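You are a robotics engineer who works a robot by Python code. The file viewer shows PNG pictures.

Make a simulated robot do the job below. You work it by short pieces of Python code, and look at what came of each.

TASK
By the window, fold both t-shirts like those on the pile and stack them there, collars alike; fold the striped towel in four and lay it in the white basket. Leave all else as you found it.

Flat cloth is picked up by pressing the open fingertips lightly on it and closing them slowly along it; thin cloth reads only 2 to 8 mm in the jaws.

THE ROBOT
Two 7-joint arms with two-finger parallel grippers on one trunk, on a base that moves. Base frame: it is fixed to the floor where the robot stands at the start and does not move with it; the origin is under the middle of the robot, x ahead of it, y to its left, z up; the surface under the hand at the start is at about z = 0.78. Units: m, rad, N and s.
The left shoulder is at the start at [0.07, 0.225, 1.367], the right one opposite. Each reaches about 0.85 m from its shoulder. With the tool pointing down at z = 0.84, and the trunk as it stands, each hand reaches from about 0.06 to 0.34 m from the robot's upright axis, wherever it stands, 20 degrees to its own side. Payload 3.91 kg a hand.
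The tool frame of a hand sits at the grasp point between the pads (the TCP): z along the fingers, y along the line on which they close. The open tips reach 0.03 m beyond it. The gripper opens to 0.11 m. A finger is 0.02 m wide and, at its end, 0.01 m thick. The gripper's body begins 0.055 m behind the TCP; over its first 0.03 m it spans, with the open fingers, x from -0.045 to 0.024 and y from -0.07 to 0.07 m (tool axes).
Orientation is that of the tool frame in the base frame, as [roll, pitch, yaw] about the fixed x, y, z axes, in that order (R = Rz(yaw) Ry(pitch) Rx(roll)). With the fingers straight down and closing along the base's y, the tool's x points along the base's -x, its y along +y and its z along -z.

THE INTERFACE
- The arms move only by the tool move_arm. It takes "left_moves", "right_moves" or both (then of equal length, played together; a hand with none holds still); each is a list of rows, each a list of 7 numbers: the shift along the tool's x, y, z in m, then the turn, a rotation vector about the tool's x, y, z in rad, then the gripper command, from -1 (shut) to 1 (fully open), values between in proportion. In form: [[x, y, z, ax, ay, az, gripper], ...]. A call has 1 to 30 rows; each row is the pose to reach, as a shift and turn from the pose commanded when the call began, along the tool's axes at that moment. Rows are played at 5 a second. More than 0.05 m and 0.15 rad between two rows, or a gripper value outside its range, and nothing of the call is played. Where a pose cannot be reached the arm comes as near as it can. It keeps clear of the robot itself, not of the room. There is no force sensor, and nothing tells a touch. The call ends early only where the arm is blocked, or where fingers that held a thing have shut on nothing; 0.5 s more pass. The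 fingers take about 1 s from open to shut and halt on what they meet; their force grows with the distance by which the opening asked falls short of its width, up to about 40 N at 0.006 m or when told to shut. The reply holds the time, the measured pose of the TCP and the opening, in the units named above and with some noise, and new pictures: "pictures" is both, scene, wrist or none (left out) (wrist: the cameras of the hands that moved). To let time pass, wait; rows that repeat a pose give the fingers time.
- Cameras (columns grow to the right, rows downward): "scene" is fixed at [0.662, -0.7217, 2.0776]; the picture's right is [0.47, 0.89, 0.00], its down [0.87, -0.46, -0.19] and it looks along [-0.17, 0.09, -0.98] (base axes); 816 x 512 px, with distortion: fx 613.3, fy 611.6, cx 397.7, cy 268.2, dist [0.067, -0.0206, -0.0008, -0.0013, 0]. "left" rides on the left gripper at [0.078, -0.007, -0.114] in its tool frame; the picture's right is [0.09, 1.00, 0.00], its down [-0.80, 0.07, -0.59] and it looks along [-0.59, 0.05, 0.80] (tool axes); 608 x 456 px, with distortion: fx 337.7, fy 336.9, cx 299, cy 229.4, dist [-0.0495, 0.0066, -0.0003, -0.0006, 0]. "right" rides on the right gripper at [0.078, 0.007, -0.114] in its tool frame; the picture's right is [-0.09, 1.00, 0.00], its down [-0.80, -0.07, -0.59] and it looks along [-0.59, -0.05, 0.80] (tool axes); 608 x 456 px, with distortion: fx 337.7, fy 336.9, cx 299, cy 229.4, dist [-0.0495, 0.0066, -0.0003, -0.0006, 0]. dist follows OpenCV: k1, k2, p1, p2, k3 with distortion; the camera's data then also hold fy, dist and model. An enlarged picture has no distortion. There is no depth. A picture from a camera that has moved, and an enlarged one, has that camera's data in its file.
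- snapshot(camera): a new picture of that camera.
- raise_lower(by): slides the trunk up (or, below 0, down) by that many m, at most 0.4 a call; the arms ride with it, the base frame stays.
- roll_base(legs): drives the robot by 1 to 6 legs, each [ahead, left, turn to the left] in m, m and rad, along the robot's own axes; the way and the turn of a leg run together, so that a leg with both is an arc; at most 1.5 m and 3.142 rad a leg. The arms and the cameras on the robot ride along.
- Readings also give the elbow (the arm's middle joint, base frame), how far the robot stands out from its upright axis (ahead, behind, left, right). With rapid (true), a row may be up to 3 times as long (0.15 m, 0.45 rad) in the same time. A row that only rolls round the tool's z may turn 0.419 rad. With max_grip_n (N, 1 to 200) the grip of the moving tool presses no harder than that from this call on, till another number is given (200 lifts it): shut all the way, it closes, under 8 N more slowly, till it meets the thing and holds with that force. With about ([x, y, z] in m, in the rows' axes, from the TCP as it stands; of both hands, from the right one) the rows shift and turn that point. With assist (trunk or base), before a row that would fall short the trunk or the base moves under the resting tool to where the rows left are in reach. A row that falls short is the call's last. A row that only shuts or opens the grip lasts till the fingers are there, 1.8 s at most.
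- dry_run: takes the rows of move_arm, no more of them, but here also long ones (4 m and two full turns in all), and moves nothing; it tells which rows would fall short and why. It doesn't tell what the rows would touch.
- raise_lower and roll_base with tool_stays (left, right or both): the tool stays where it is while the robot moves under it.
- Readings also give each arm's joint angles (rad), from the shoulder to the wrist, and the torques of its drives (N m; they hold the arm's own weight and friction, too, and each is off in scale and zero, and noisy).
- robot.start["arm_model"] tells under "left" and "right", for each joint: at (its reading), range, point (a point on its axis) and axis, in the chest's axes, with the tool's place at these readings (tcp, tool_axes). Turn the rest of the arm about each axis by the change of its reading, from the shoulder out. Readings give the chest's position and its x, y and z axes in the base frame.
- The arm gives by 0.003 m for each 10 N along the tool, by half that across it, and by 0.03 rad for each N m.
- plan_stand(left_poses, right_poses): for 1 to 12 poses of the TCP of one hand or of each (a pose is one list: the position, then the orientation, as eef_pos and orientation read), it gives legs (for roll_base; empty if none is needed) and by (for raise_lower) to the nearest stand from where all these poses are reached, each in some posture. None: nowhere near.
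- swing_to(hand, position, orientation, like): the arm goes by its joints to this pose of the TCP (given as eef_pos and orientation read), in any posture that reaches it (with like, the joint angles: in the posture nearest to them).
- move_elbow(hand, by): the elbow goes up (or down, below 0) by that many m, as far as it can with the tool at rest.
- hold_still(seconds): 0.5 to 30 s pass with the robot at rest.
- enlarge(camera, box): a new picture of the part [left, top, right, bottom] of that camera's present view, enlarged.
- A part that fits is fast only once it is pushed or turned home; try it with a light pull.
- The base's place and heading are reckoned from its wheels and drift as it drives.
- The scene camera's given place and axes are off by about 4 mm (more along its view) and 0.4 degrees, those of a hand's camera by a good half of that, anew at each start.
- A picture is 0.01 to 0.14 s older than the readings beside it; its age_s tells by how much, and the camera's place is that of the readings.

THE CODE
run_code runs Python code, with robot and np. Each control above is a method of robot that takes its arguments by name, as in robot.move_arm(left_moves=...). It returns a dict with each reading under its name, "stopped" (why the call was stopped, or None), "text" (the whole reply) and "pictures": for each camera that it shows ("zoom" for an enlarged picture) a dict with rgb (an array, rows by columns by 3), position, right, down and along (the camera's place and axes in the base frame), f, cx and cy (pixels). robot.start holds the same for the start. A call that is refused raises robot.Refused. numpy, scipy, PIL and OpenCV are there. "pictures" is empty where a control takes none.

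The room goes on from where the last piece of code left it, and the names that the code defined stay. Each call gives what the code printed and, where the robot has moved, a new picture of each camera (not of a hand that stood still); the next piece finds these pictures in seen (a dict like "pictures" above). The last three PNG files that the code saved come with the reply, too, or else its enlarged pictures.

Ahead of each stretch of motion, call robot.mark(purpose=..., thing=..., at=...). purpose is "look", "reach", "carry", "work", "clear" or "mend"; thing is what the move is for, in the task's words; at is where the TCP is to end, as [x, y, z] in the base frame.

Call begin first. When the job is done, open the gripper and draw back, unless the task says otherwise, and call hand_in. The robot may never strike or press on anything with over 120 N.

Request:
begin()

```text
The code runs in /workdir/runs/start0.
time_s: 0.0
left_eef_pos: [0.3731, -0.0455, 1.0197]
left_orientation: [-3.14, 0.0, -3.14]
left_grip_width: 0.11
left_joint angles: [0.126, -0.105, -0.728, 1.852, 0.016, -2.011, 0.721]
left_joint torques: [8.42, -7.7, 0.73, 6.61, 0.01, -0.06, -0.11]
left_elbow: [0.122, 0.18, 1.074]
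right_eef_pos: [0.2952, -0.4037, 0.9571]
right_orientation: [3.142, -0.004, -3.14]
right_grip_width: 0.11
right_joint angles: [-0.661, 1.321, 0.265, 2.042, -1.29, -0.363, 1.874]
right_joint torques: [6.65, 6.6, 4.49, 2.56, -0.02, 0.03, -0.03]
right_elbow: [0.043, -0.517, 1.3]
trunk travel left (down, up): [-0.862, 0.078]
robot x, y, heading: [-0.0006, -0.0002, 0.002]
stands out: [0.42, 0.26, 0.28, 0.59]
chest position: [0.0032, -0.0031, 1.3668]
chest axes: [[1.0, 0.0, -0.0024], [0.0, 1.0, 0.0023], [0.0024, -0.0023, 1.0]]
at 0 s; pictures: scene, right, left
```

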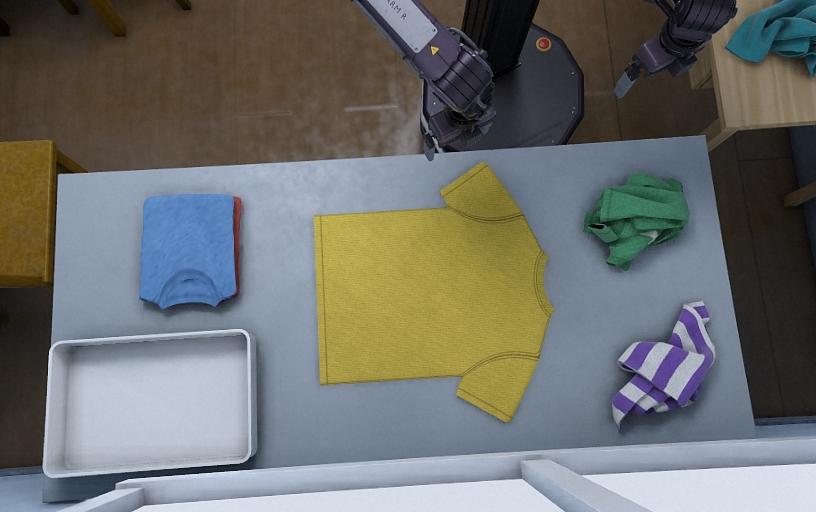

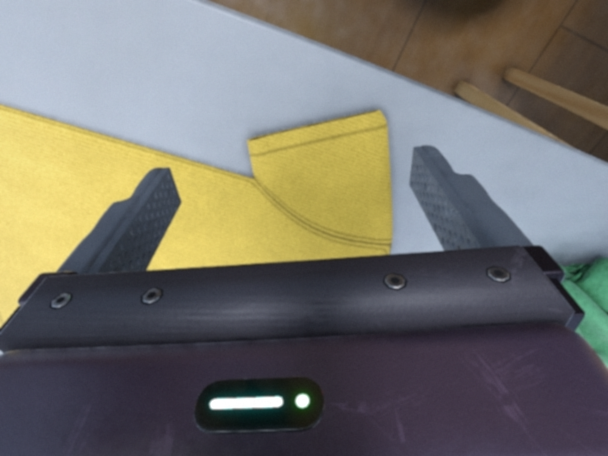

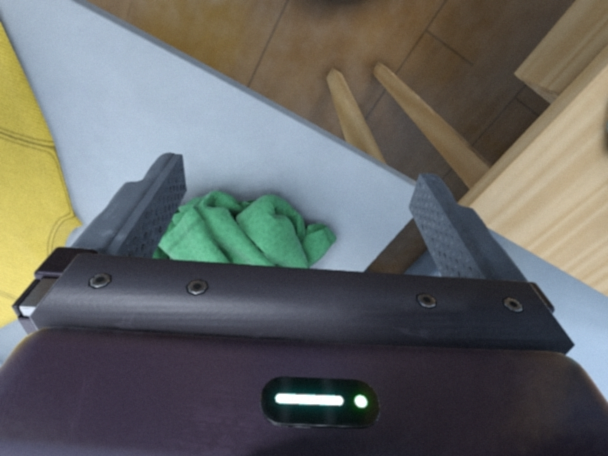

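```python
import numpy as np, cv2
from PIL import Image
print(robot.start.keys())
for k,v in robot.start.items():
    if k not in ('pictures','text'): print(k, v)
print({k:(v if k!='rgb' else v.shape) for k,v in robot.start['pictures']['scene'].items()})
a=robot.enlarge(camera='scene', box=[110,170,280,330])
b=robot.enlarge(camera='scene', box=[560,150,740,290])
c=robot.enlarge(camera='scene', box=[570,285,750,445])
print(a['text'])
print({k:(v if k!='rgb' else v.shape) for k,v in a['pictures']['zoom'].items()})
```

```text
dict_keys(['stopped', 'text', 'time_s', 'left_eef_pos', 'left_orientation', 'left_grip_width', 'left_joint angles', 'left_joint torques', 'left_elbow', 'right_eef_pos', 'right_orientation', 'right_grip_width', 'right_joint angles', 'right_joint torques', 'right_elbow', 'trunk travel left (down, up)', 'robot x, y, heading', 'stands out', 'chest position', 'chest axes', 'pictures', 'arm_model'])
stopped None
time_s 0.0
left_eef_pos [0.3731, -0.0455, 1.0197]
left_orientation [-3.14, 0.0, -3.14]
left_grip_width 0.11
left_joint angles [0.126, -0.105, -0.728, 1.852, 0.016, -2.011, 0.721]
left_joint torques [8.42, -7.7, 0.73, 6.61, 0.01, -0.06, -0.11]
left_elbow [0.122, 0.18, 1.074]
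right_eef_pos [0.2952, -0.4037, 0.9571]
right_orientation [3.142, -0.004, -3.14]
right_grip_width 0.11
right_joint angles [-0.661, 1.321, 0.265, 2.042, -1.29, -0.363, 1.874]
right_joint torques [6.65, 6.6, 4.49, 2.56, -0.02, 0.03, -0.03]
right_elbow [0.043, -0.517, 1.3]
trunk travel left (down, up) [-0.862, 0.078]
robot x, y, heading [-0.0006, -0.0002, 0.002]
stands out [0.42, 0.26, 0.28, 0.59]
chest position [0.0032, -0.0031, 1.3668]
chest axes [[1.0, 0.0, -0.0024], [0.0, 1.0, 0.0023], [0.0024, -0.0023, 1.0]]
arm_model {'left': {'at': [0.12584, -0.10489, -0.7271, 1.85145, 0.01623, -2.01114, 0.71995], 'range': [[-1.15192, 2.96706], [-0.40143, 2.56563], [-2.56563, 2.56563], [0.03491, 2.51327], [-1.46608, 1.46608], [-2.00713, 2.00713], [-3.00197, 3.00197]], 'point': [[0.0668, 0.1581, 0.0], [0.0668, 0.2281, -0.0002], [0.0782, 0.2185, -0.0889], [0.1196, 0.1828, -0.2927], [0.3165, 0.0046, -0.1874], [0.3674, -0.0399, -0.155], [0.3677, -0.0402, -0.21]], 'axis': [[0.0, -1.0, 0.0023], [0.9918, 0.0003, 0.1278], [-0.1271, 0.1069, 0.9861], [-0.6692, -0.743, -0.0057], [-0.3249, 0.2857, 0.9016], [-0.6583, -0.7528, 0.0013], [-0.0044, 0.0056, 1.0]], 'slides': [False, False, False, False, False, False, False], 'tcp': [0.3683, -0.0409, -0.345], 'tool_axes': [[-1.0, -0.0014, -0.0044], [-0.0014, 1.0, -0.0056], [0.0044, -0.0056, -1.0]]}, 'right': {'at': [-0.66113, 1.32052, 0.26529, 2.04134, -1.29015, -0.36233, 1.87379], 'range': [[-1.15192, 2.96706], [-0.40143, 2.56563], [-2.56563, 2.56563], [0.03491, 2.51327], [-1.46608, 1.46608], [-2.00713, 2.00713], [-3.00197, 3.00197]], 'point': [[0.0668, -0.1519, 0.0007], [0.0668, -0.2219, 0.0009], [0.0531, -0.3091, -0.0166], [0.0397, -0.514, -0.065], [0.2982, -0.4234, -0.146], [0.2904, -0.3984, -0.2163], [0.2905, -0.3987, -0.2713]], 'axis': [[0.0, -1.0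, 0.0023], [-0.7907, 0.0014, 0.6122], [-0.1516, -0.9693, -0.1936], [0.365, -0.2369, 0.9004], [0.2813, -0.8938, -0.3492], [0.9539, 0.3002, 0.0], [0.0017, -0.0053, -1.0]], 'slides': [False, False, False, False, False, False, False], 'tcp': [0.2907, -0.3994, -0.4063], 'tool_axes': [[-1.0, -0.0019, -0.0017], [-0.0019, 1.0, -0.0053], [0.0017, -0.0053, -1.0]]}}
{'position': array([ 0.662 , -0.7217,  2.0776]), 'right': array([0.4655, 0.8851, 0.    ]), 'down': array([ 0.8694, -0.4573, -0.1869]), 'along': array([-0.1655,  0.087 , -0.9824]), 'f': 613.3, 'cx': 397.7, 'cy': 268.2, 'fy': 611.6, 'dist': array([ 0.067 , -0.0206, -0.0008, -0.0013,  0.    ]), 'model': 'radial', 'age_s': 0.126, 'rgb': (512, 816, 3)}
3.19 times; it has an f, cx and cy of its own
{'position': array([ 0.662 , -0.7217,  2.0776]), 'right': array([0.4655, 0.8851, 0.    ]), 'down': array([ 0.8694, -0.4573, -0.1869]), 'along': array([-0.1655,  0.087 , -0.9824]), 'f': 1957.4, 'cx': 1047.0, 'cy': 312.7, 'age_s': 0.126, 'rgb': (510, 816, 3)}
at 0 s; pictures: 002_zoom.png, 003_zoom.png, 004_zoom.png
```

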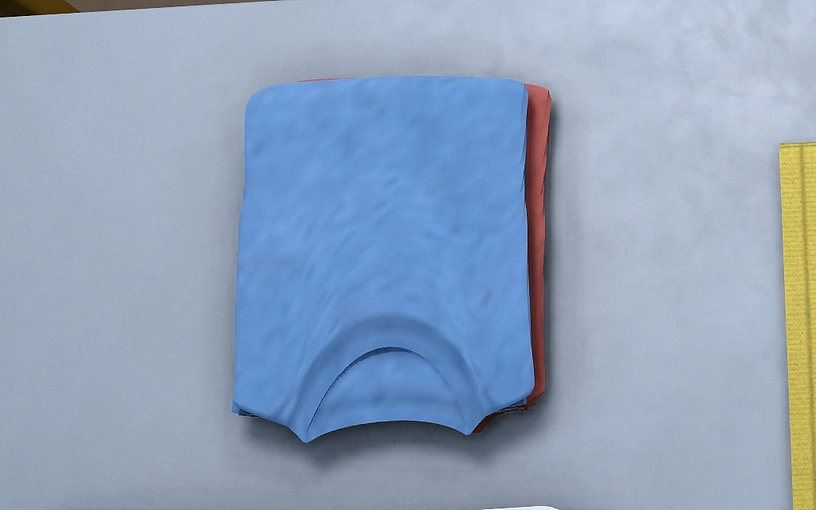

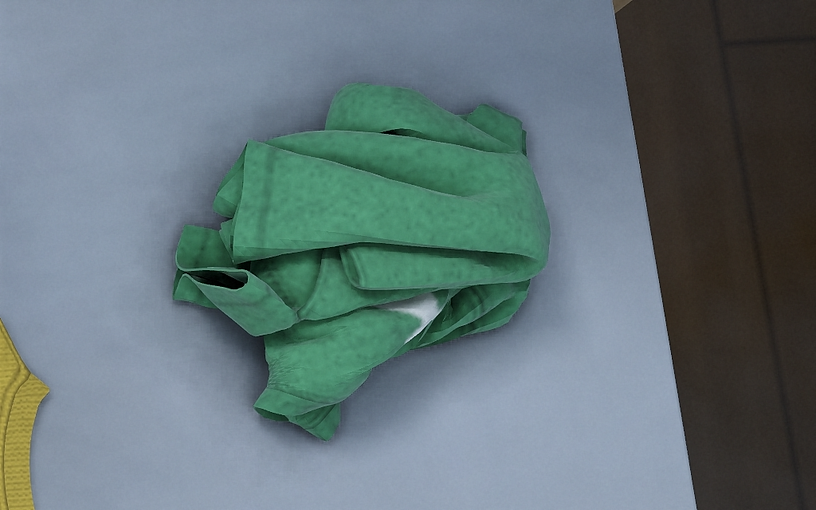

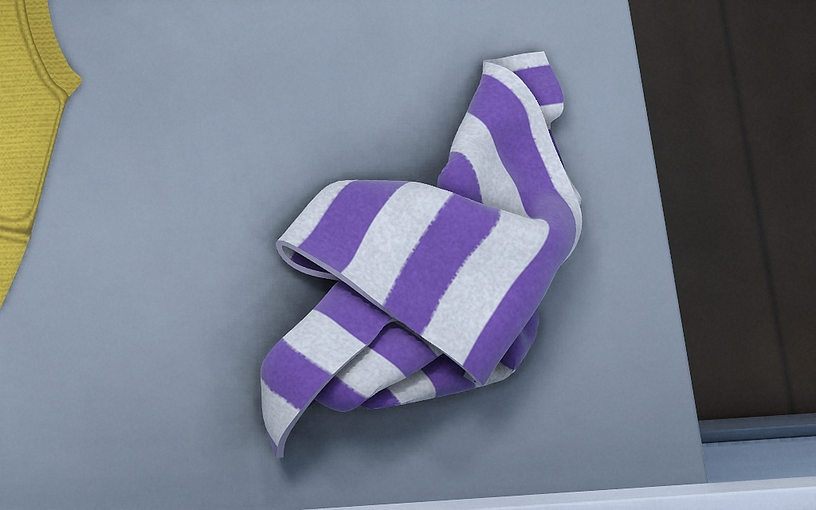

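```python
def ray(p, px):
    px=np.atleast_2d(np.array(px,float))
    K=np.array([[p['f'],0,p['cx']],[0,p.get('fy',p['f']),p['cy']],[0,0,1.]])
    d=np.array(p.get('dist',np.zeros(5)),float)
    n=cv2.undistortPoints(px.reshape(-1,1,2),K,d).reshape(-1,2)
    return n[:,:1]*p['right']+n[:,1:]*p['down']+p['along']
def onz(p,px,z=0.78):
    r=ray(p,px); t=(z-p['position'][2])/r[:,2]
    return p['position']+t[:,None]*r
def proj(p,P):
    P=np.atleast_2d(P)-p['position']
    R=np.array([p['right'],p['down'],p['along']])
    c=P@np.linalg.inv(R)
    K=np.array([[p['f'],0,p['cx']],[0,p.get('fy',p['f']),p['cy']],[0,0,1.]])
    d=np.array(p.get('dist',np.zeros(5)),float)
    x=c[:,0]/c[:,2]; y=c[:,1]/c[:,2]; r2=x*x+y*y
    k=1+d[0]*r2+d[1]*r2*r2
    xd=x*k+2*d[2]*x*y+d[3]*(r2+2*x*x); yd=y*k+d[2]*(r2+2*y*y)+2*d[3]*x*y
    return np.stack([K[0,0]*xd+K[0,2],K[1,1]*yd+K[1,2]],1)
np.set_printoptions(precision=4,suppress=True,linewidth=150)
S0=robot.start['pictures']['scene']
print(onz(S0,[[58,174],[705,136],[755,437],[42,502]]))
for cam in ('left','right'):
    print({k:(v if k!='rgb' else v.shape) for k,v in robot.start['pictures'][cam].items()})
def tri(obs):
    A=np.zeros((3,3));b=np.zeros(3)
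    for p,px in obs:
        r=ray(p,px)[0]; r/=np.linalg.norm(r); M=np.eye(3)-np.outer(r,r); A+=M; b+=M@p['position']
    X=np.linalg.solve(A,b)
    return X,[ (proj(p,X)[0]-px).round(1) for p,px in obs]
R0=robot.start['pictures']['right'];L0=robot.start['pictures']['left']
d=robot.enlarge(camera='scene', box=[420,140,580,260])
e=robot.enlarge(camera='scene', box=[460,230,620,350])
f=robot.enlarge(camera='right', box=[220,90,420,270])
```

```text
[[-0.0843 -1.1623  0.78  ]
 [ 0.4961  0.1326  0.78  ]
 [ 1.0833 -0.1331  0.78  ]
 [ 0.5335 -1.4403  0.78  ]]
{'position': array([ 0.2956, -0.0523,  1.1336]), 'right': array([-0.0885,  0.9961, -0.001 ]), 'down': array([0.8012, 0.0718, 0.5941]), 'along': array([ 0.5918,  0.0517, -0.8044]), 'f': 337.7, 'cx': 299.0, 'cy': 229.4, 'fy': 336.9, 'dist': array([-0.0495,  0.0066, -0.0003, -0.0006,  0.    ]), 'model': 'radial', 'age_s': 0.107, 'rgb': (456, 608, 3)}
{'position': array([ 0.2171, -0.397 ,  1.0713]), 'right': array([ 0.0867,  0.9963, -0.001 ]), 'down': array([ 0.8029, -0.0693,  0.592 ]), 'along': array([ 0.5897, -0.0521, -0.806 ]), 'f': 337.7, 'cx': 299.0, 'cy': 229.4, 'fy': 336.9, 'dist': array([-0.0495,  0.0066, -0.0003, -0.0006,  0.    ]), 'model': 'radial', 'age_s': 0.117, 'rgb': (456, 608, 3)}
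at 0 s; pictures: 005_zoom.png, 006_zoom.png, 007_zoom.png
```

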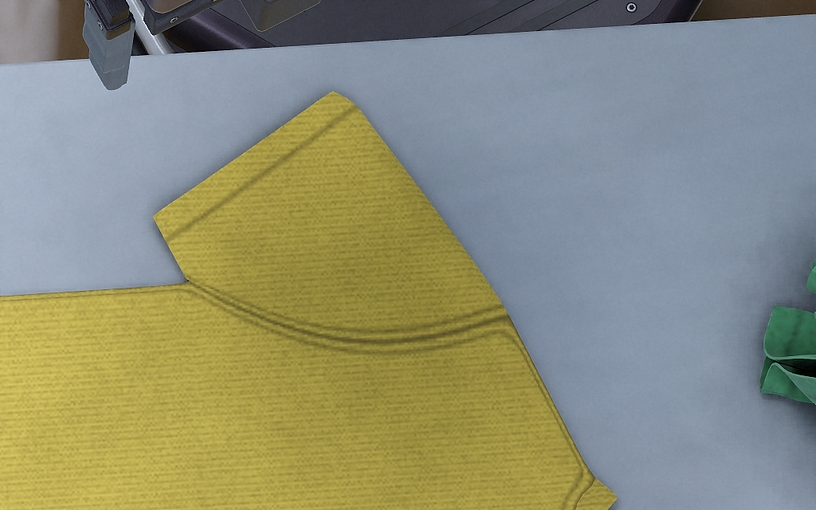

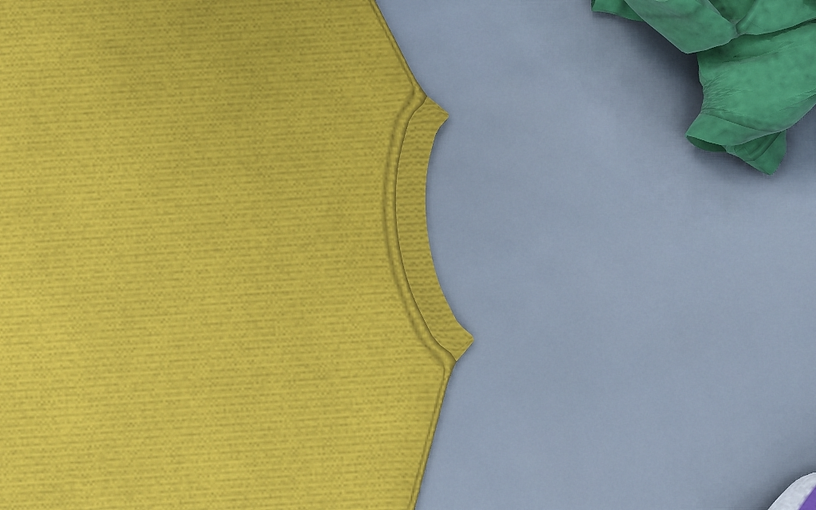

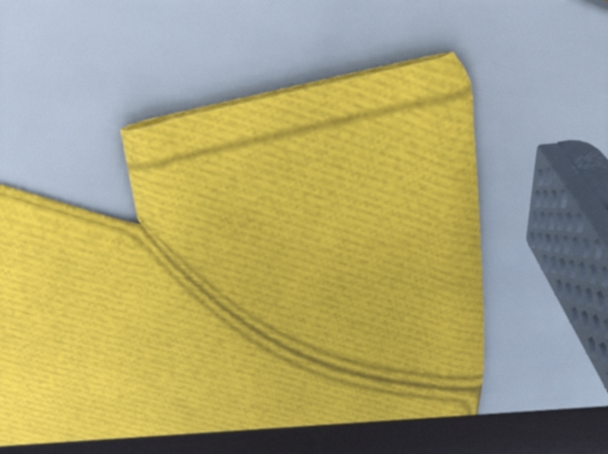

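```python
Zs=d['pictures']['zoom'];Zr=f['pictures']['zoom']
for a_,b_ in (((153,215),(121,129)),((334,91),(452,52)),((188,281),(139,222)),((509,314),(483,382))):
    print(tri([(Zs,a_),(Zr,b_)]))
c4=onz(S0,[[58,174],[705,136],[755,437],[42,502]])
U=c4[1]-c4[0]; print(np.linalg.norm(U), np.degrees(np.arctan2(U[1],U[0])))
U/=np.linalg.norm(U); 
print(np.degrees(np.arctan2(*(c4[2]-c4[1])[[1,0]])),np.degrees(np.arctan2(*(c4[3]-c4[0])[[1,0]])))
# table frame: X toward the window (robot's ahead when squared up), Y to the left (picture right)
TH=np.arctan2(U[1],U[0])-np.pi/2
EX=np.array([np.cos(TH),np.sin(TH),0]);EY=np.array([-np.sin(TH),np.cos(TH),0]);EZ=np.array([0,0,1.])
RT=np.stack([EX,EY,EZ],1)
def T2B(p): return np.asarray(p,float)@RT.T
def B2T(p): return np.asarray(p,float)@RT
print(TH,B2T(c4))
from PIL import ImageDraw
def rect(p,x0=0.3,x1=1.15,y0=-1.15,y1=0.42,z=0.78,s=800,grid=0.1,name='rect.png',pts=None):
    W=int((y1-y0)*s);H=int((x1-x0)*s)
    yy,xx=np.meshgrid(y0+(np.arange(W)+.5)/s,x0+(np.arange(H)+.5)/s)
    P=T2B(np.stack([xx.ravel(),yy.ravel(),np.full(xx.size,z)],1))
    uv=proj(p,P).astype(np.float32)
    im=cv2.remap(p['rgb'],uv[:,0].reshape(H,W),uv[:,1].reshape(H,W),cv2.INTER_CUBIC)
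    I=Image.fromarray(im).convert('RGB');D=ImageDraw.Draw(I,'RGBA')
    if grid:
        for x in np.arange(np.ceil(x0/grid)*grid,x1,grid):
            D.line([(0,(x-x0)*s),(W,(x-x0)*s)],fill=(255,255,255,70)); D.text((2,(x-x0)*s),'%.2f'%x,fill=(255,0,0,255))
        for y in np.arange(np.ceil(y0/grid)*grid,y1,grid):
            D.line([((y-y0)*s,0),((y-y0)*s,H)],fill=(255,255,255,70)); D.text(((y-y0)*s+2,2),'%.2f'%y,fill=(255,0,0,255))
    if pts is not None:
        for q in pts:
            u,v=(q[1]-y0)*s,(q[0]-x0)*s
            D.ellipse([u-3,v-3,u+3,v+3],outline=(255,0,0,255))
    I.save(name); return I
rect(S0,x0=0.0,y0=-1.2)
```

```text
(array([ 0.3296, -0.4488,  0.7809]), [array([-10.7,  -0.8]), array([14.2,  7.2])])
(array([ 0.3138, -0.3295,  0.7702]), [array([-8.5,  3.4]), array([13.5,  2. ])])
(array([ 0.3687, -0.4491,  0.777 ]), [array([-10.8,  -0. ]), array([13.2,  5.7])])
(array([ 0.4633, -0.3083,  0.7716]), [array([-6.9,  3.7]), array([9. , 1.3])])
1.4190506430999688 65.85745103521587
-24.349355799007604 -24.225437733077694
-0.4213669692594315 [[ 0.3984 -1.0951  0.78  ]
 [ 0.3984  0.3239  0.78  ]
 [ 1.043   0.3216  0.78  ]
 [ 1.0759 -1.0961  0.78  ]]
at 0 s; pictures: rect.png
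```

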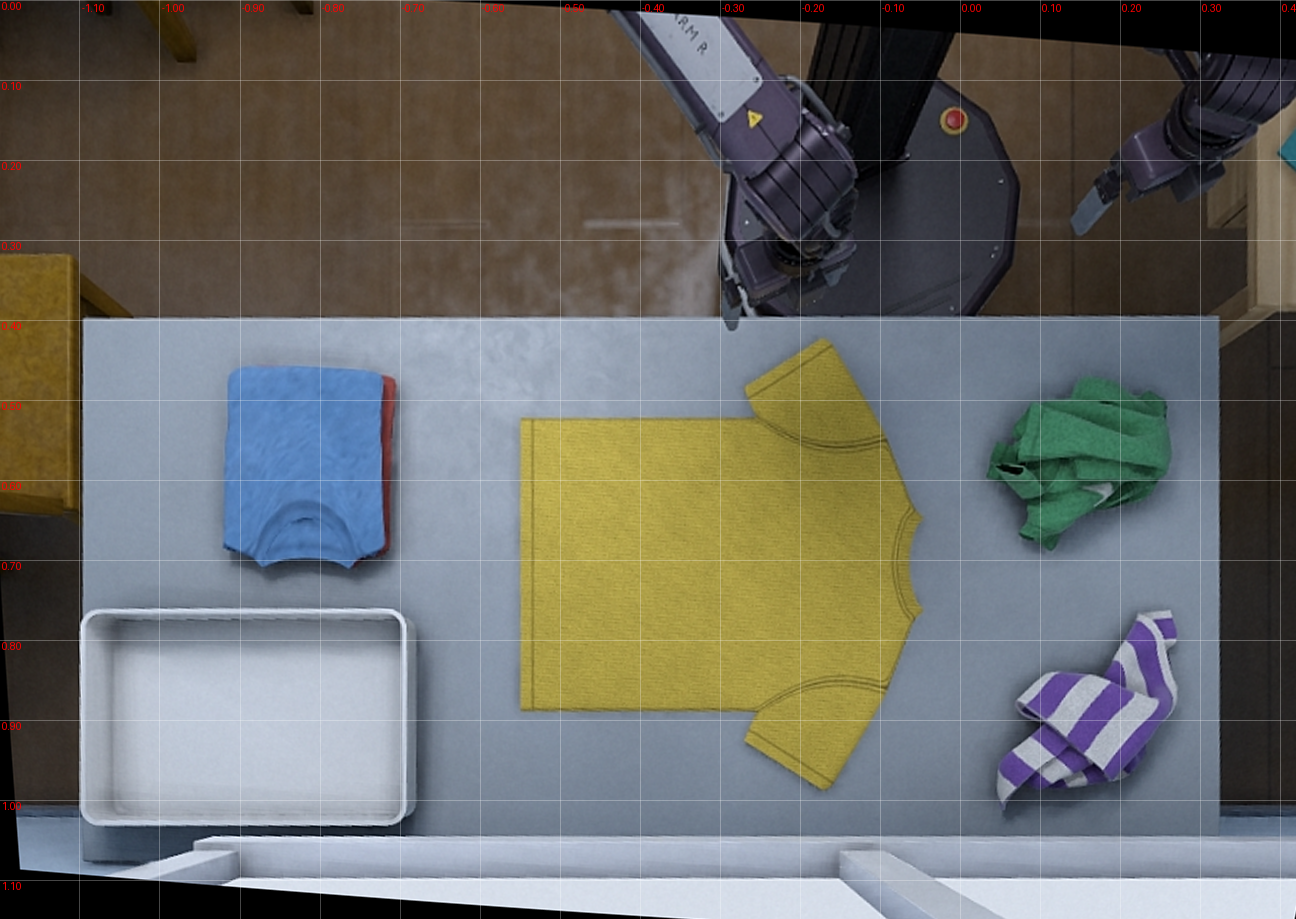

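```python
from scipy.spatial.transform import Rotation as Rot
from scipy.optimize import least_squares
AM=robot.start['arm_model']
def fk(h,q,full=False):
    m=AM[h]; R=np.eye(3); t=np.zeros(3); pts=[]; axs=[]
    for i in range(7):
        a=np.array(m['axis'][i]); a/=np.linalg.norm(a); p=np.array(m['point'][i])
        pts.append(R@p+t); axs.append(R@a)
        th=q[i]-m['at'][i]; Kx=np.array([[0,-a[2],a[1]],[a[2],0,-a[0]],[-a[1],a[0],0]])
        Ri=np.eye(3)+np.sin(th)*Kx+(1-np.cos(th))*Kx@Kx
        t=R@(p-Ri@p)+t; R=R@Ri
    P=R@np.array(m['tcp'])+t; O=R@np.array(m['tool_axes']).T
    return (P,O,np.array(pts),np.array(axs)) if full else (P,O)
for h in ('left','right'):
    P,O,pts,axs=fk(h,np.zeros(7),True); print(h,P,'\n',O,'\n',np.hstack([pts,axs]))
print(onz(S0,[[495,72],[465,40],[520,70]],0.25), B2T(onz(S0,[[584,100],[570,135],[423,110],[555,38]],0.2)))
g=robot.enlarge(camera='scene', box=[380,0,760,200])
g2=robot.enlarge(camera='scene', box=[0,280,300,512])
```

```text
left [ 0.0688  0.2263 -0.8501] 
 [[-1.      0.      0.0022]
 [ 0.      1.     -0.0022]
 [-0.0022 -0.0022 -1.    ]] 
 [[ 0.0668  0.1581  0.      0.     -1.      0.0023]
 [ 0.0668  0.2281 -0.0002  1.      0.      0.0023]
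 [ 0.067   0.2279 -0.0901 -0.0023  0.0022  1.    ]
 [ 0.0875  0.2275 -0.3001  0.     -1.      0.0022]
 [ 0.0682  0.2268 -0.5852  1.      0.      0.0023]
 [ 0.0684  0.2266 -0.6601 -0.     -1.      0.0022]
 [ 0.0685  0.2265 -0.7151 -0.0022  0.0022  1.    ]]
right [ 0.0687 -0.2239 -0.8491] 
 [[-1.      0.0001  0.0023]
 [ 0.0001  1.     -0.0024]
 [-0.0023 -0.0024 -1.    ]] 
 [[ 0.0668 -0.1519  0.0007  0.     -1.      0.0023]
 [ 0.0668 -0.2219  0.0009 -1.     -0.     -0.0023]
 [ 0.067  -0.222  -0.0891  0.0023 -0.0023 -1.    ]
 [ 0.0875 -0.2226 -0.2991 -0.0001 -1.      0.0023]
 [ 0.0681 -0.2232 -0.584  -1.      0.0001 -0.0023]
 [ 0.0683 -0.2234 -0.6591 -0.0001 -1.      0.0024]
 [ 0.0684 -0.2236 -0.7141  0.0023 -0.0024 -1.    ]]
[[-0.0681  0.0147  0.25  ]
 [-0.2104 -0.0168  0.25  ]
 [-0.0365  0.0884  0.25  ]] [[ 0.0235  0.275   0.2   ]
 [ 0.1401  0.217   0.2   ]
 [ 0.0223 -0.2499  0.2   ]
 [-0.2009  0.2038  0.2   ]]
at 0 s; pictures: 008_zoom.png, 009_zoom.png
```

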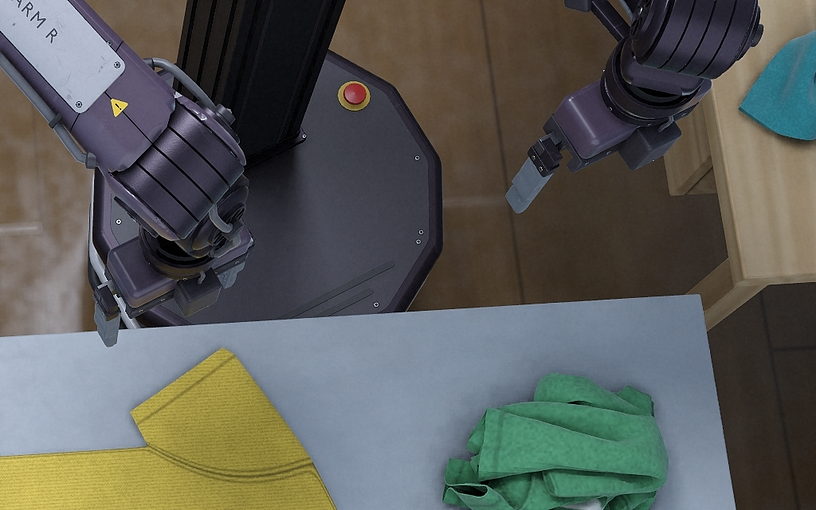

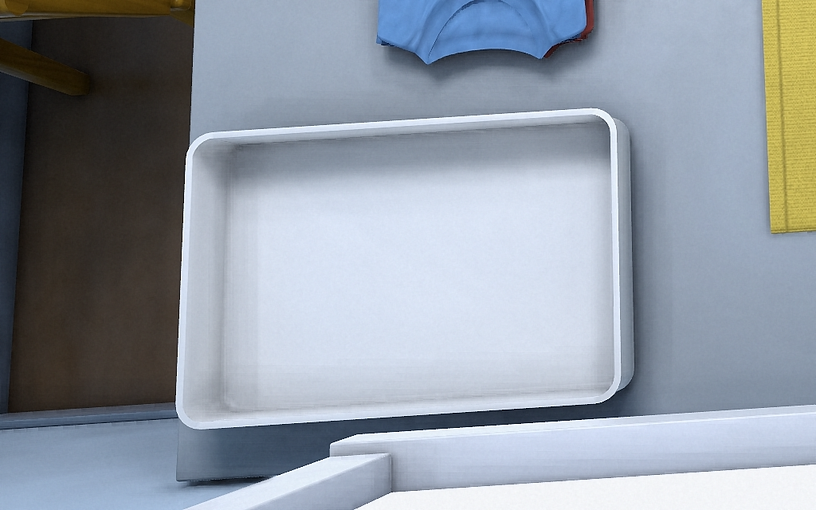

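```python
ST=dict(robot.start)
def upd(r):
    for k,v in r.items():
        if k not in ('pictures','text'): ST[k]=v
    return r
def pose(h):
    return np.array(ST[h+'_eef_pos']), Rot.from_euler('xyz',ST[h+'_orientation']).as_matrix()
DOWN=np.diag([-1.,1,-1])
def Rz(a): return Rot.from_euler('z',a,degrees=True).as_matrix()
def Ry(a): return Rot.from_euler('y',a,degrees=True).as_matrix()
def Rx(a): return Rot.from_euler('x',a,degrees=True).as_matrix()
def row(P0,O0,P,O,g):
    return list(O0.T@(P-P0))+list(Rot.from_matrix(O0.T@O).as_rotvec())+[g]
for h,y in (('left',0.15),('right',-0.2)):
    P0,O0=pose(h)
    rows=[row(P0,O0,np.array([x,y,0.84]),DOWN,1) for x in (0.3,0.35,0.4,0.45,0.5,0.55,0.6,0.65)]
    r=robot.dry_run(**{h+'_moves':rows}); print(r['text']); print({k:v for k,v in r.items() if k!='text'})
```

```text
left hand would fall short: row 8 (row 8: the arm is stretched; short by 0.014 m and 0.0 rad; the last pose is in reach with the trunk moved by -0.15 m; with assist the robot looks for a place from which the rows are in reach)
{'stopped': None, 'left hand would fall short': 'row 8 (row 8: the arm is stretched; short by 0.014 m and 0.0 rad; the last pose is in reach with the trunk moved by -0.15 m; with assist the robot looks for a place from which the rows are in reach)', 'pictures': {}}
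right hand would fall short: row 8 (row 8: the arm is stretched; short by 0.009 m and 0.0 rad; the last pose is in reach with the trunk moved by -0.15 m; with assist the robot looks for a place from which the rows are in reach)
{'stopped': None, 'right hand would fall short': 'row 8 (row 8: the arm is stretched; short by 0.009 m and 0.0 rad; the last pose is in reach with the trunk moved by -0.15 m; with assist the robot looks for a place from which the rows are in reach)', 'pictures': {}}
at 0 s; pictures: scene
```

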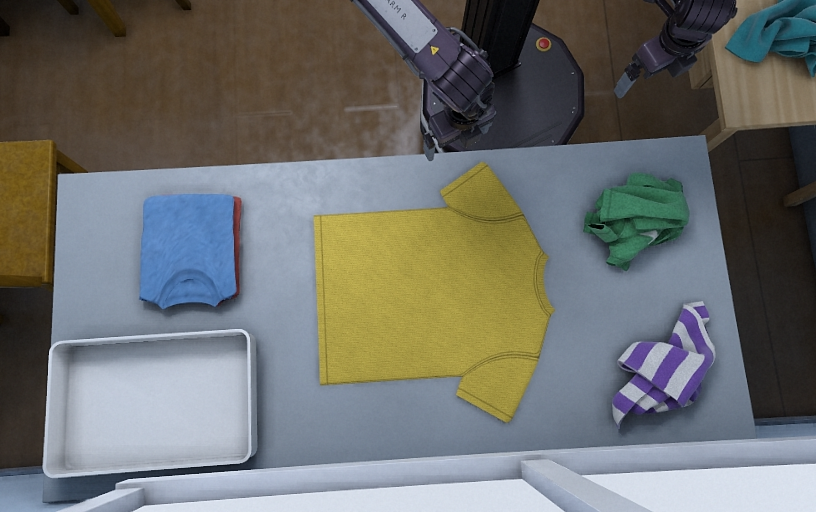

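```python
def tips(h,w=None):
    P,O=pose(h); w=ST[h+'_grip_width'] if w is None else w
    L=[[sx*0.01,sy*(w/2+t),0.03] for sy in (-1,1) for sx in (-1,1) for t in (0,0.01)]
    return P+np.array(L)@O.T
def overlay(p,P,name,sc=1):
    I=Image.fromarray(p['rgb']).convert('RGB')
    if sc!=1: I=I.resize((I.width*sc,I.height*sc),Image.BICUBIC)
    D=ImageDraw.Draw(I)
    for u,v in (proj(p,P)+0.5)*sc-0.5: D.ellipse([u-2,v-2,u+2,v+2],outline=(255,0,0))
    I.save(name)
zl=robot.enlarge(camera='left', box=[130,100,490,280])['pictures']['zoom']
zr=robot.enlarge(camera='right', box=[120,100,480,280])['pictures']['zoom']
zs=robot.enlarge(camera='scene', box=[400,40,660,180])['pictures']['zoom']
overlay(zl,tips('left'),'a.png',2);overlay(zr,tips('right'),'b.png',2);overlay(zs,np.vstack([tips('left'),tips('right')]),'c.png',2)
```

```text
at 0 s; pictures: a.png, b.png, c.png
```

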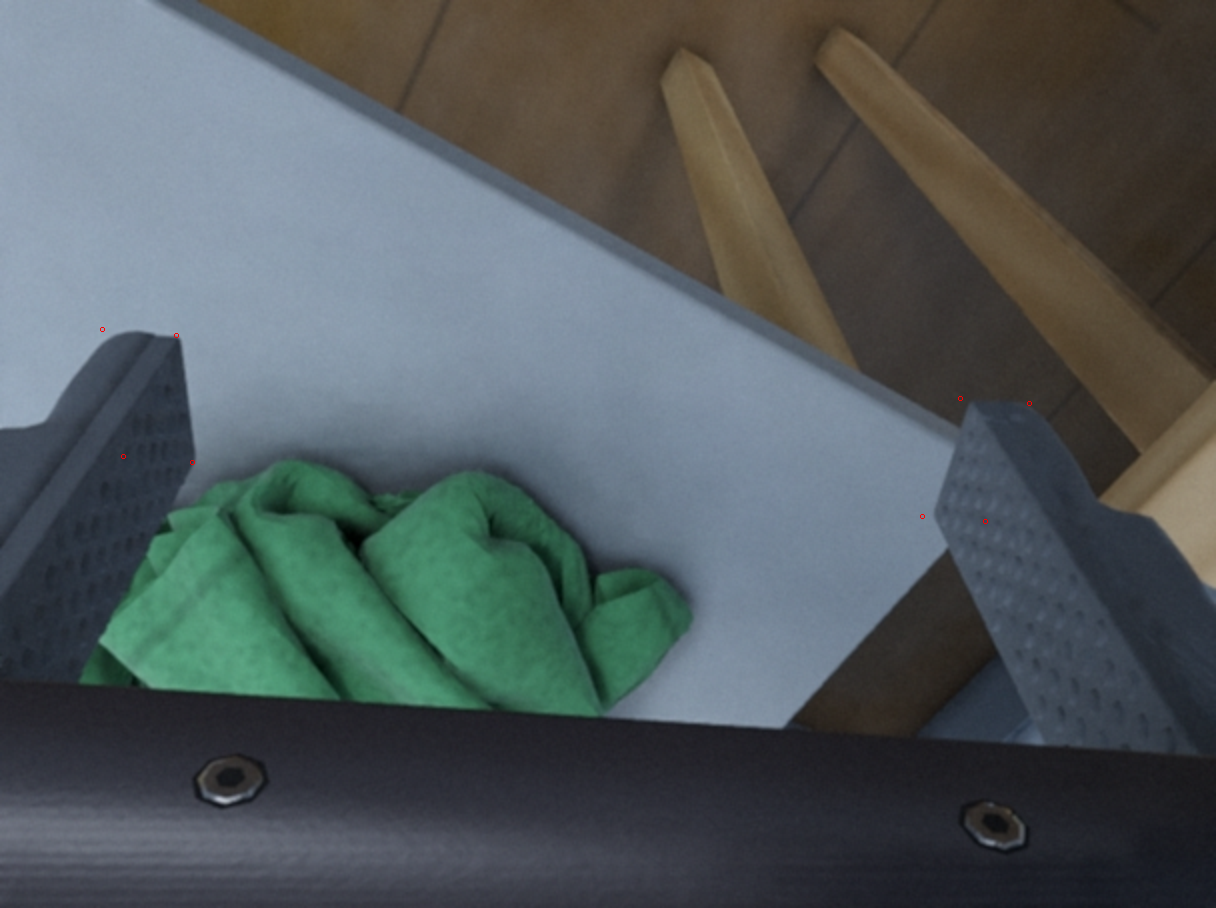

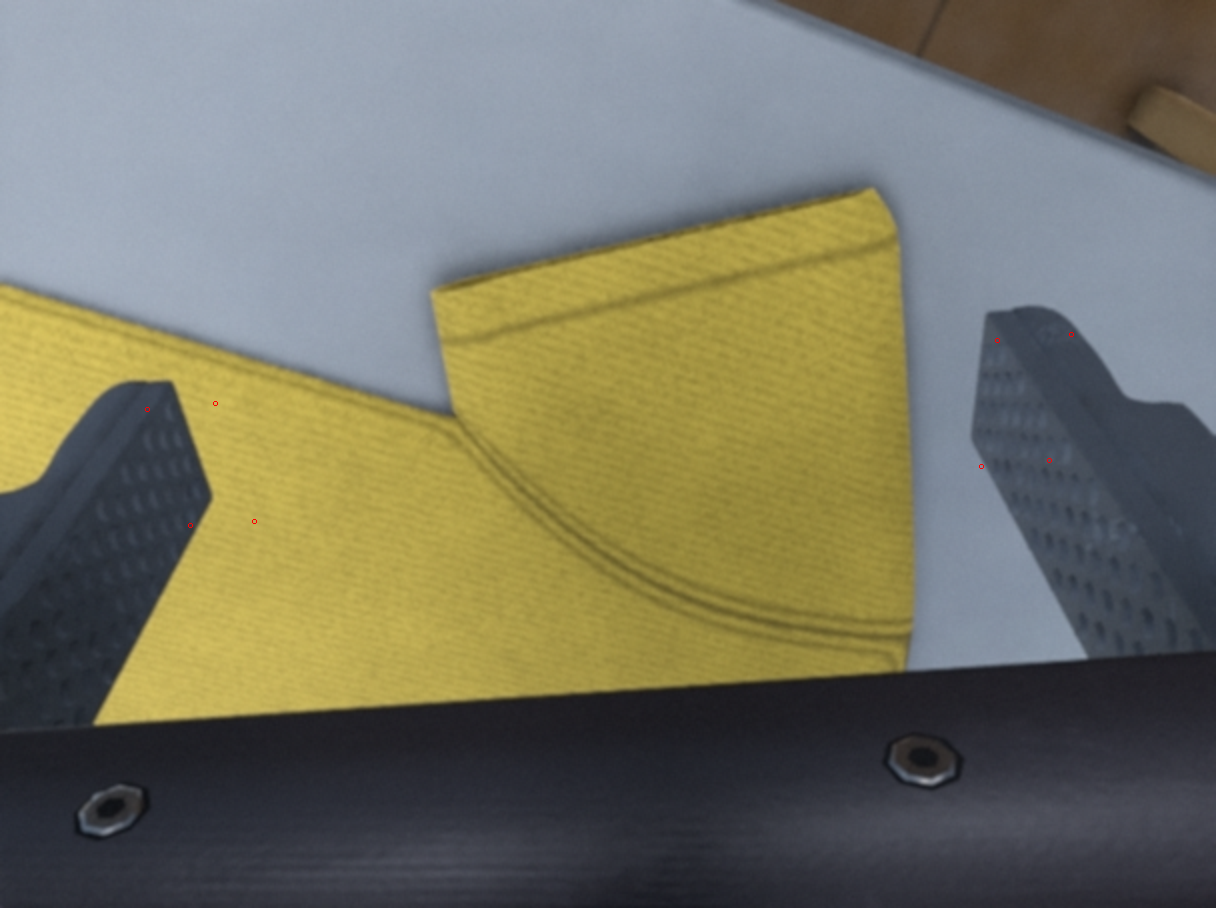

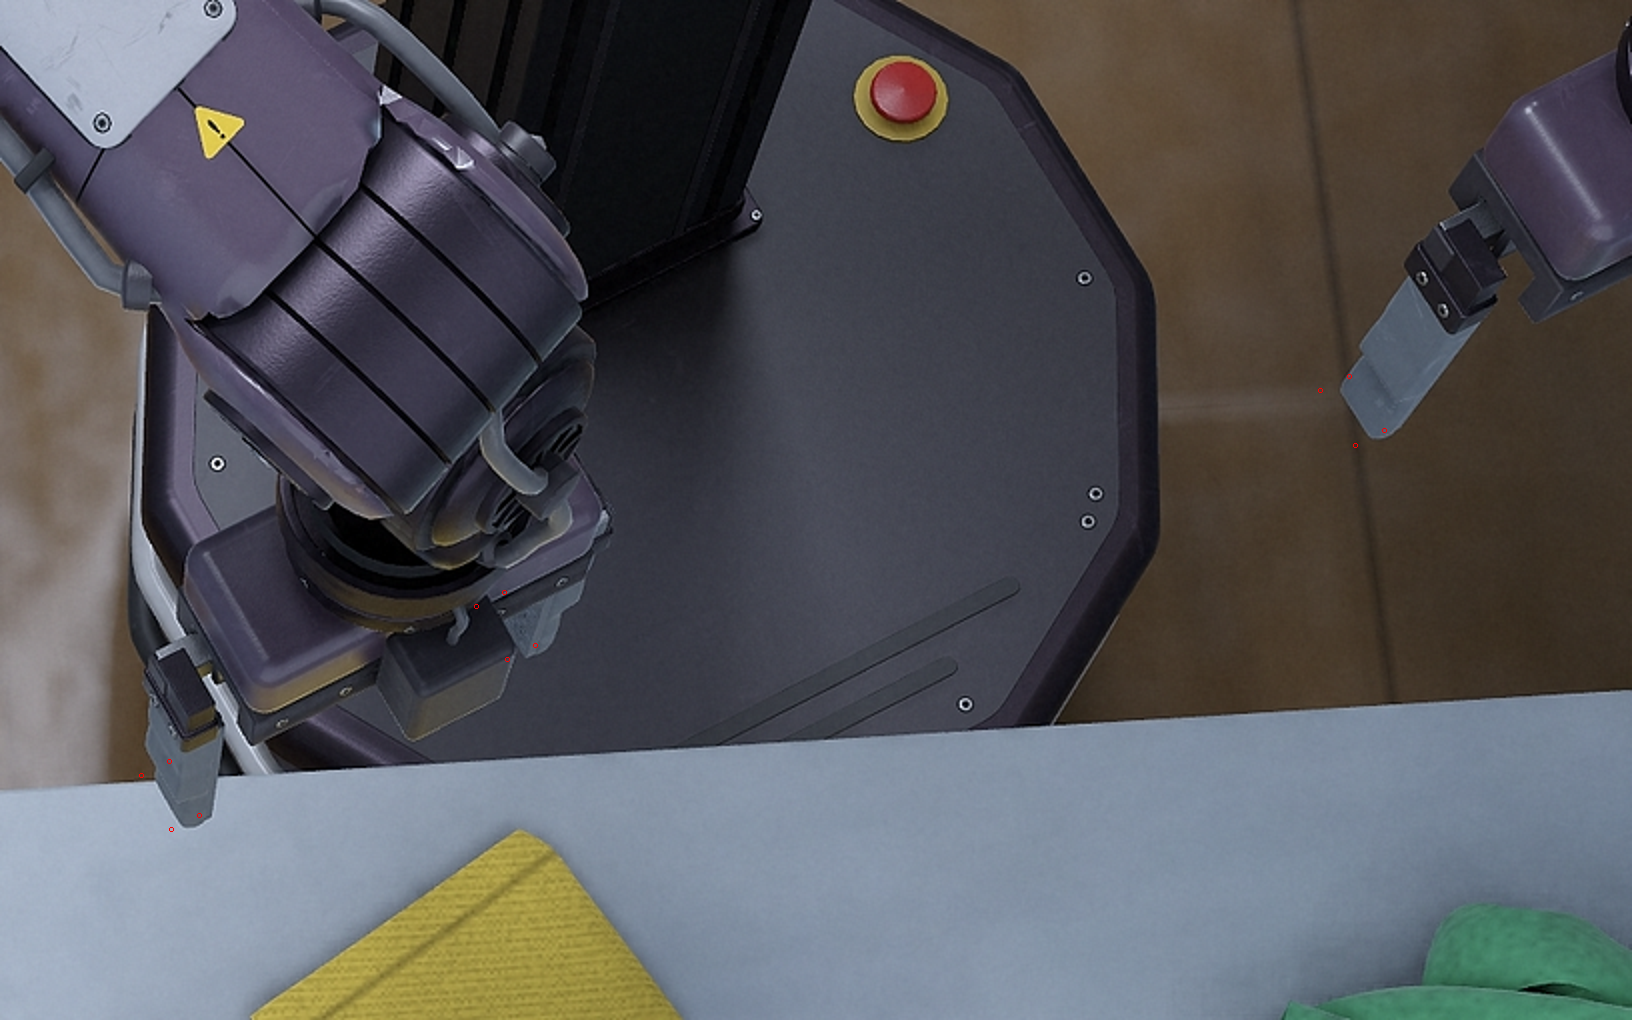

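```python
CAL={'scene':np.zeros(6),'left':np.zeros(6),'right':np.zeros(6)}
def cal(p,cam,c=None,od=None):
    c=CAL[cam] if c is None else c
    R=np.array([p['right'],p['down'],p['along']]).T
    q=dict(p); R2=R@Rot.from_rotvec(c[3:]).as_matrix(); pos=p['position']+R@c[:3]
    q['position']=pos; q['right'],q['down'],q['along']=R2.T
    return q
h2=lambda px:(np.array(px,float)+0.5)/2-0.5
def tp(h,L):
    P,O=pose(h); return P+np.array(L)@O.T
FT=[[0.01,-0.055,0.03],[-0.01,-0.055,0.03],[0.01,0.055,0.03],[-0.01,0.055,0.03]]
known=[('right',zr,tp('right',FT),h2([(172,383),(212,495),(988,314),(972,438)]),2.0),
       ('left',zl,tp('left',FT),h2([(180,338),(196,460),(972,403),(936,516)]),2.0),
       ('scene',zs,tp('left',[[0.01,-0.058,0.03],[-0.01,-0.058,0.03]]),h2([(1341,390),(1378,441)]),2.0),
       ('scene',zs,tp('right',[[-0.01,-0.06,0.03],[-0.01,0.06,0.03]]),h2([(196,826),(536,657)]),2.0)]
Ze=e['pictures']['zoom']
pairs=[(('scene',Zs,a_),('right',Zr,b_),0.002) for a_,b_ in (((153,215),(121,129)),((334,91),(452,52)),((188,281),(139,222)),((509,314),(483,382)))]
pairs+=[(('scene',Ze,(448,118)),('left',L0,(80,222)),0.002)]
edge=[('left',zl,h2([(155,0),(720,293),(955,443)])),('right',zr,h2([(735,0),(1216,195)]))]
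sedge=h2([(0,792),(1632,691)])
def resid(x):
    C={'scene':x[:6],'left':x[6:12],'right':x[12:18]}; zt=x[18]; r=[]
    for cam,p,P,px,s in known: r+=list(((proj(cal(p,cam,C[cam]),P)-px)/s).ravel())
    for a_,b_,dz in pairs:
        A=onz(cal(a_[1],a_[0],C[a_[0]]),a_[2],zt+dz)[0];B=onz(cal(b_[1],b_[0],C[b_[0]]),b_[2],zt+dz)[0]
        r+=list((A-B)[:2]/0.0008)
    E=onz(cal(zs,'scene',C['scene']),sedge,zt); n=np.cross(E[1]-E[0],EZ); n/=np.linalg.norm(n)
    for cam,p,px in edge: r+=list((onz(cal(p,cam,C[cam]),px,zt)-E[0])@n/0.0015)
    r+=list(x[:6]/[.003,.003,.006,.005,.005,.005])+list(x[6:12]/[.002,.002,.003,.003,.003,.003])+list(x[12:18]/[.002,.002,.003,.003,.003,.003])+[(zt-0.78)/0.004]
    return np.array(r)
x0=np.zeros(19);x0[18]=0.78
sol=least_squares(resid,x0,x_scale=1e-3); print(sol.x[:18].reshape(3,6),sol.x[18]); print(sol.fun.round(1))
print(np.sqrt(np.diag(np.linalg.inv(sol.jac.T@sol.jac))))
```

```text
[[ 0.001  -0.0001 -0.0054  0.0002 -0.0048  0.0002]
 [-0.002  -0.0012  0.0022 -0.0052  0.0059 -0.0034]
 [ 0.0028  0.0023  0.0049 -0.0033  0.0052  0.0041]] 0.7788147315347457
[ 0.8 -1.   1.5  1.6 -1.6 -1.  -1.5  0.9 -0.4 -1.4 -0.5  0.2  0.4 -0.8 -0.8  0.7  2.7 -1.4  2.2 -0.5  1.  -0.  -0.2 -0.  -2.8  0.8 -1.2  1.3  0.5
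 -0.7  2.8  0.4  1.9  1.7  2.  -2.6  0.8 -0.   0.7  0.3 -0.  -0.9  0.  -1.   0.  -1.  -0.6  0.7 -1.7  2.  -1.1  1.4  1.1  1.6 -1.1  1.7  1.4 -0.3]
[0.0027 0.0025 0.003  0.0021 0.002  0.0019 0.0005 0.0005 0.0007 0.0023 0.0023 0.0021 0.0005 0.0005 0.0007 0.0026 0.0025 0.0023 0.0011]
at 0 s; pictures: none, as the robot has not moved
```

```python
CAL['scene']=sol.x[:6].copy();CAL['left']=sol.x[6:12].copy();CAL['right']=sol.x[12:18].copy(); ZT=0.779
S0c=cal(S0,'scene')
c4=onz(S0c,[[58,174],[705,136],[755,437],[42,502]],ZT); U=c4[1]-c4[0]; print(np.degrees(np.arctan2(U[1],U[0]))-90, B2T(c4))
def leg_to(X,Y,hd=0.0):
    x,y,th=ST['robot x, y, heading']; D=T2B([X,Y,0])[:2]-[x,y]
    D=np.array([[np.cos(th),np.sin(th)],[-np.sin(th),np.cos(th)]])@D
    a=TH+np.radians(hd)-th
    if abs(a)<1e-6: return [float(D[0]),float(D[1]),0.0]
    V=np.array([[np.sin(a),-(1-np.cos(a))],[1-np.cos(a),np.sin(a)]])/a
    v=np.linalg.solve(V,D); return [float(v[0]),float(v[1]),float(a)]
def base():
    x,y,th=ST['robot x, y, heading']; return np.r_[B2T([x,y,0])[:2],np.degrees(th-TH),ST['chest position'][2]]
lg=leg_to(0.30,-0.36); print(lg)
robot.mark(purpose='reach',thing='yellow t-shirt',at=list(T2B([0.68,-0.40,1.02])))
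r=upd(robot.roll_base(legs=[lg])); print(r['text']); print(base())
print({k:(v if k!='rgb' else v.shape) for k,v in r['pictures']['scene'].items()})
```

```text
-24.20500568252369 [[ 0.3955 -1.1061  0.779 ]
 [ 0.3971  0.3202  0.779 ]
 [ 1.0432  0.3181  0.779 ]
 [ 1.0781 -1.1064  0.779 ]]
[0.21984883356938278, -0.41778880958700454, -0.4233669692594315]
time_s: 2.9
left_eef_pos: [0.4495, -0.6429, 1.0197]
left_orientation: [3.14, -0.002, 2.724]
left_grip_width: 0.11
left_joint angles: [0.122, -0.103, -0.724, 1.857, 0.016, -2.014, 0.717]
left_joint torques: [7.7, -7.18, 1.22, 6.85, 0.0, -0.1, -0.18]
left_elbow: [0.312, -0.332, 1.074]
right_eef_pos: [0.2328, -0.9383, 0.9565]
right_orientation: [3.14, -0.005, 2.724]
right_grip_width: 0.11
right_joint angles: [-0.661, 1.321, 0.267, 2.047, -1.293, -0.363, 1.881]
right_joint torques: [7.08, 6.79, 4.13, 3.37, 0.0, 0.08, 0.01]
right_elbow: [-0.044, -0.938, 1.301]
trunk travel left (down, up): [-0.862, 0.078]
robot x, y, heading: [0.127, -0.4474, -0.421]
stands out: [0.43, 0.26, 0.28, 0.6]
chest position: [0.1287, -0.4566, 1.3668]
chest axes: [[0.9137, -0.4063, -0.0035], [0.4063, 0.9137, 0.005], [0.0012, -0.006, 1.0]]
[ 0.2989 -0.3563  0.021   1.3668]
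{'position': array([ 0.662 , -0.7217,  2.0776]), 'right': array([0.4655, 0.8851, 0.    ]), 'down': array([ 0.8694, -0.4573, -0.1869]), 'along': array([-0.1655,  0.087 , -0.9824]), 'f': 613.3, 'cx': 397.7, 'cy': 268.2, 'fy': 611.6, 'dist': array([ 0.067 , -0.0206, -0.0008, -0.0013,  0.    ]), 'model': 'radial', 'age_s': 0.12, 'rgb': (512, 816, 3)}
at 3 s; pictures: scene, right, left
```

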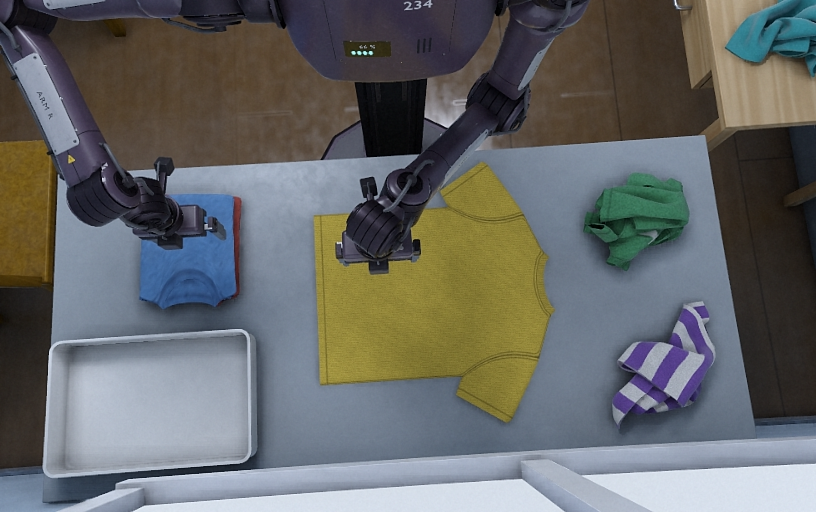

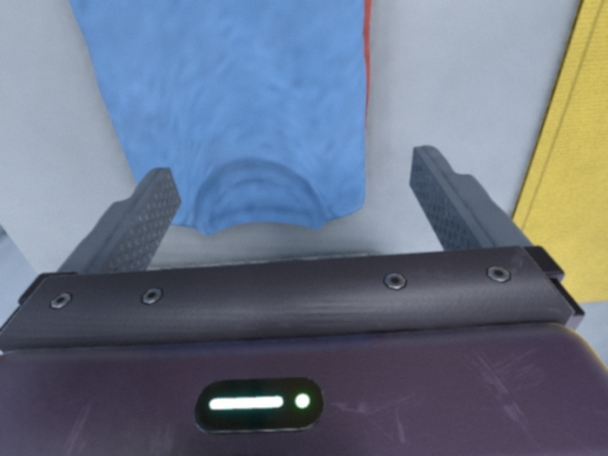

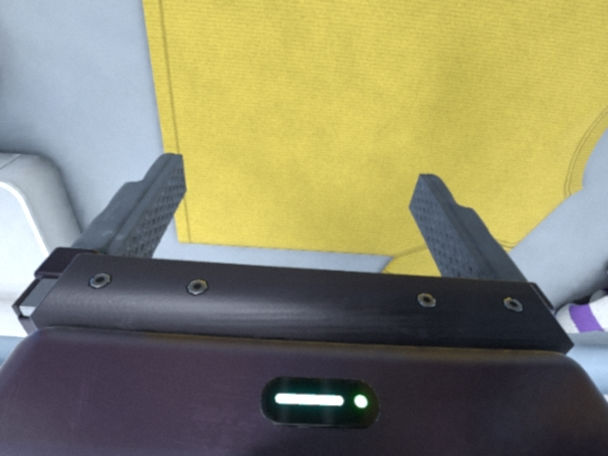

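```python
V1={k:cal(v,k) for k,v in seen.items()}
A=rect(S0c,x0=0.4,x1=1.05,y0=-1.0,y1=0.0,z=ZT+0.002,s=1200,grid=0.05,name='a.png')
B=rect(V1['left'],x0=0.4,x1=1.05,y0=-1.0,y1=0.0,z=ZT+0.002,s=1200,grid=0.05,name='b.png')
C=rect(V1['right'],x0=0.4,x1=1.05,y0=-1.0,y1=0.0,z=ZT+0.002,s=1200,grid=0.05,name='c.png')
for a_,b_ in (((167,309),(207,236)),((215,307),(318,229))):
    X,res=tri([(S0c,a_),(V1['right'],b_)]); print(B2T(X),res)
```

```text
[ 0.714 -0.858  0.809] [array([0.9, 0. ]), array([-1.8,  0.5])]
[ 0.7149 -0.7545  0.8132] [array([ 3., -1.]), array([-5.8,  3. ])]
at 3 s; pictures: a.png, b.png, c.png
```

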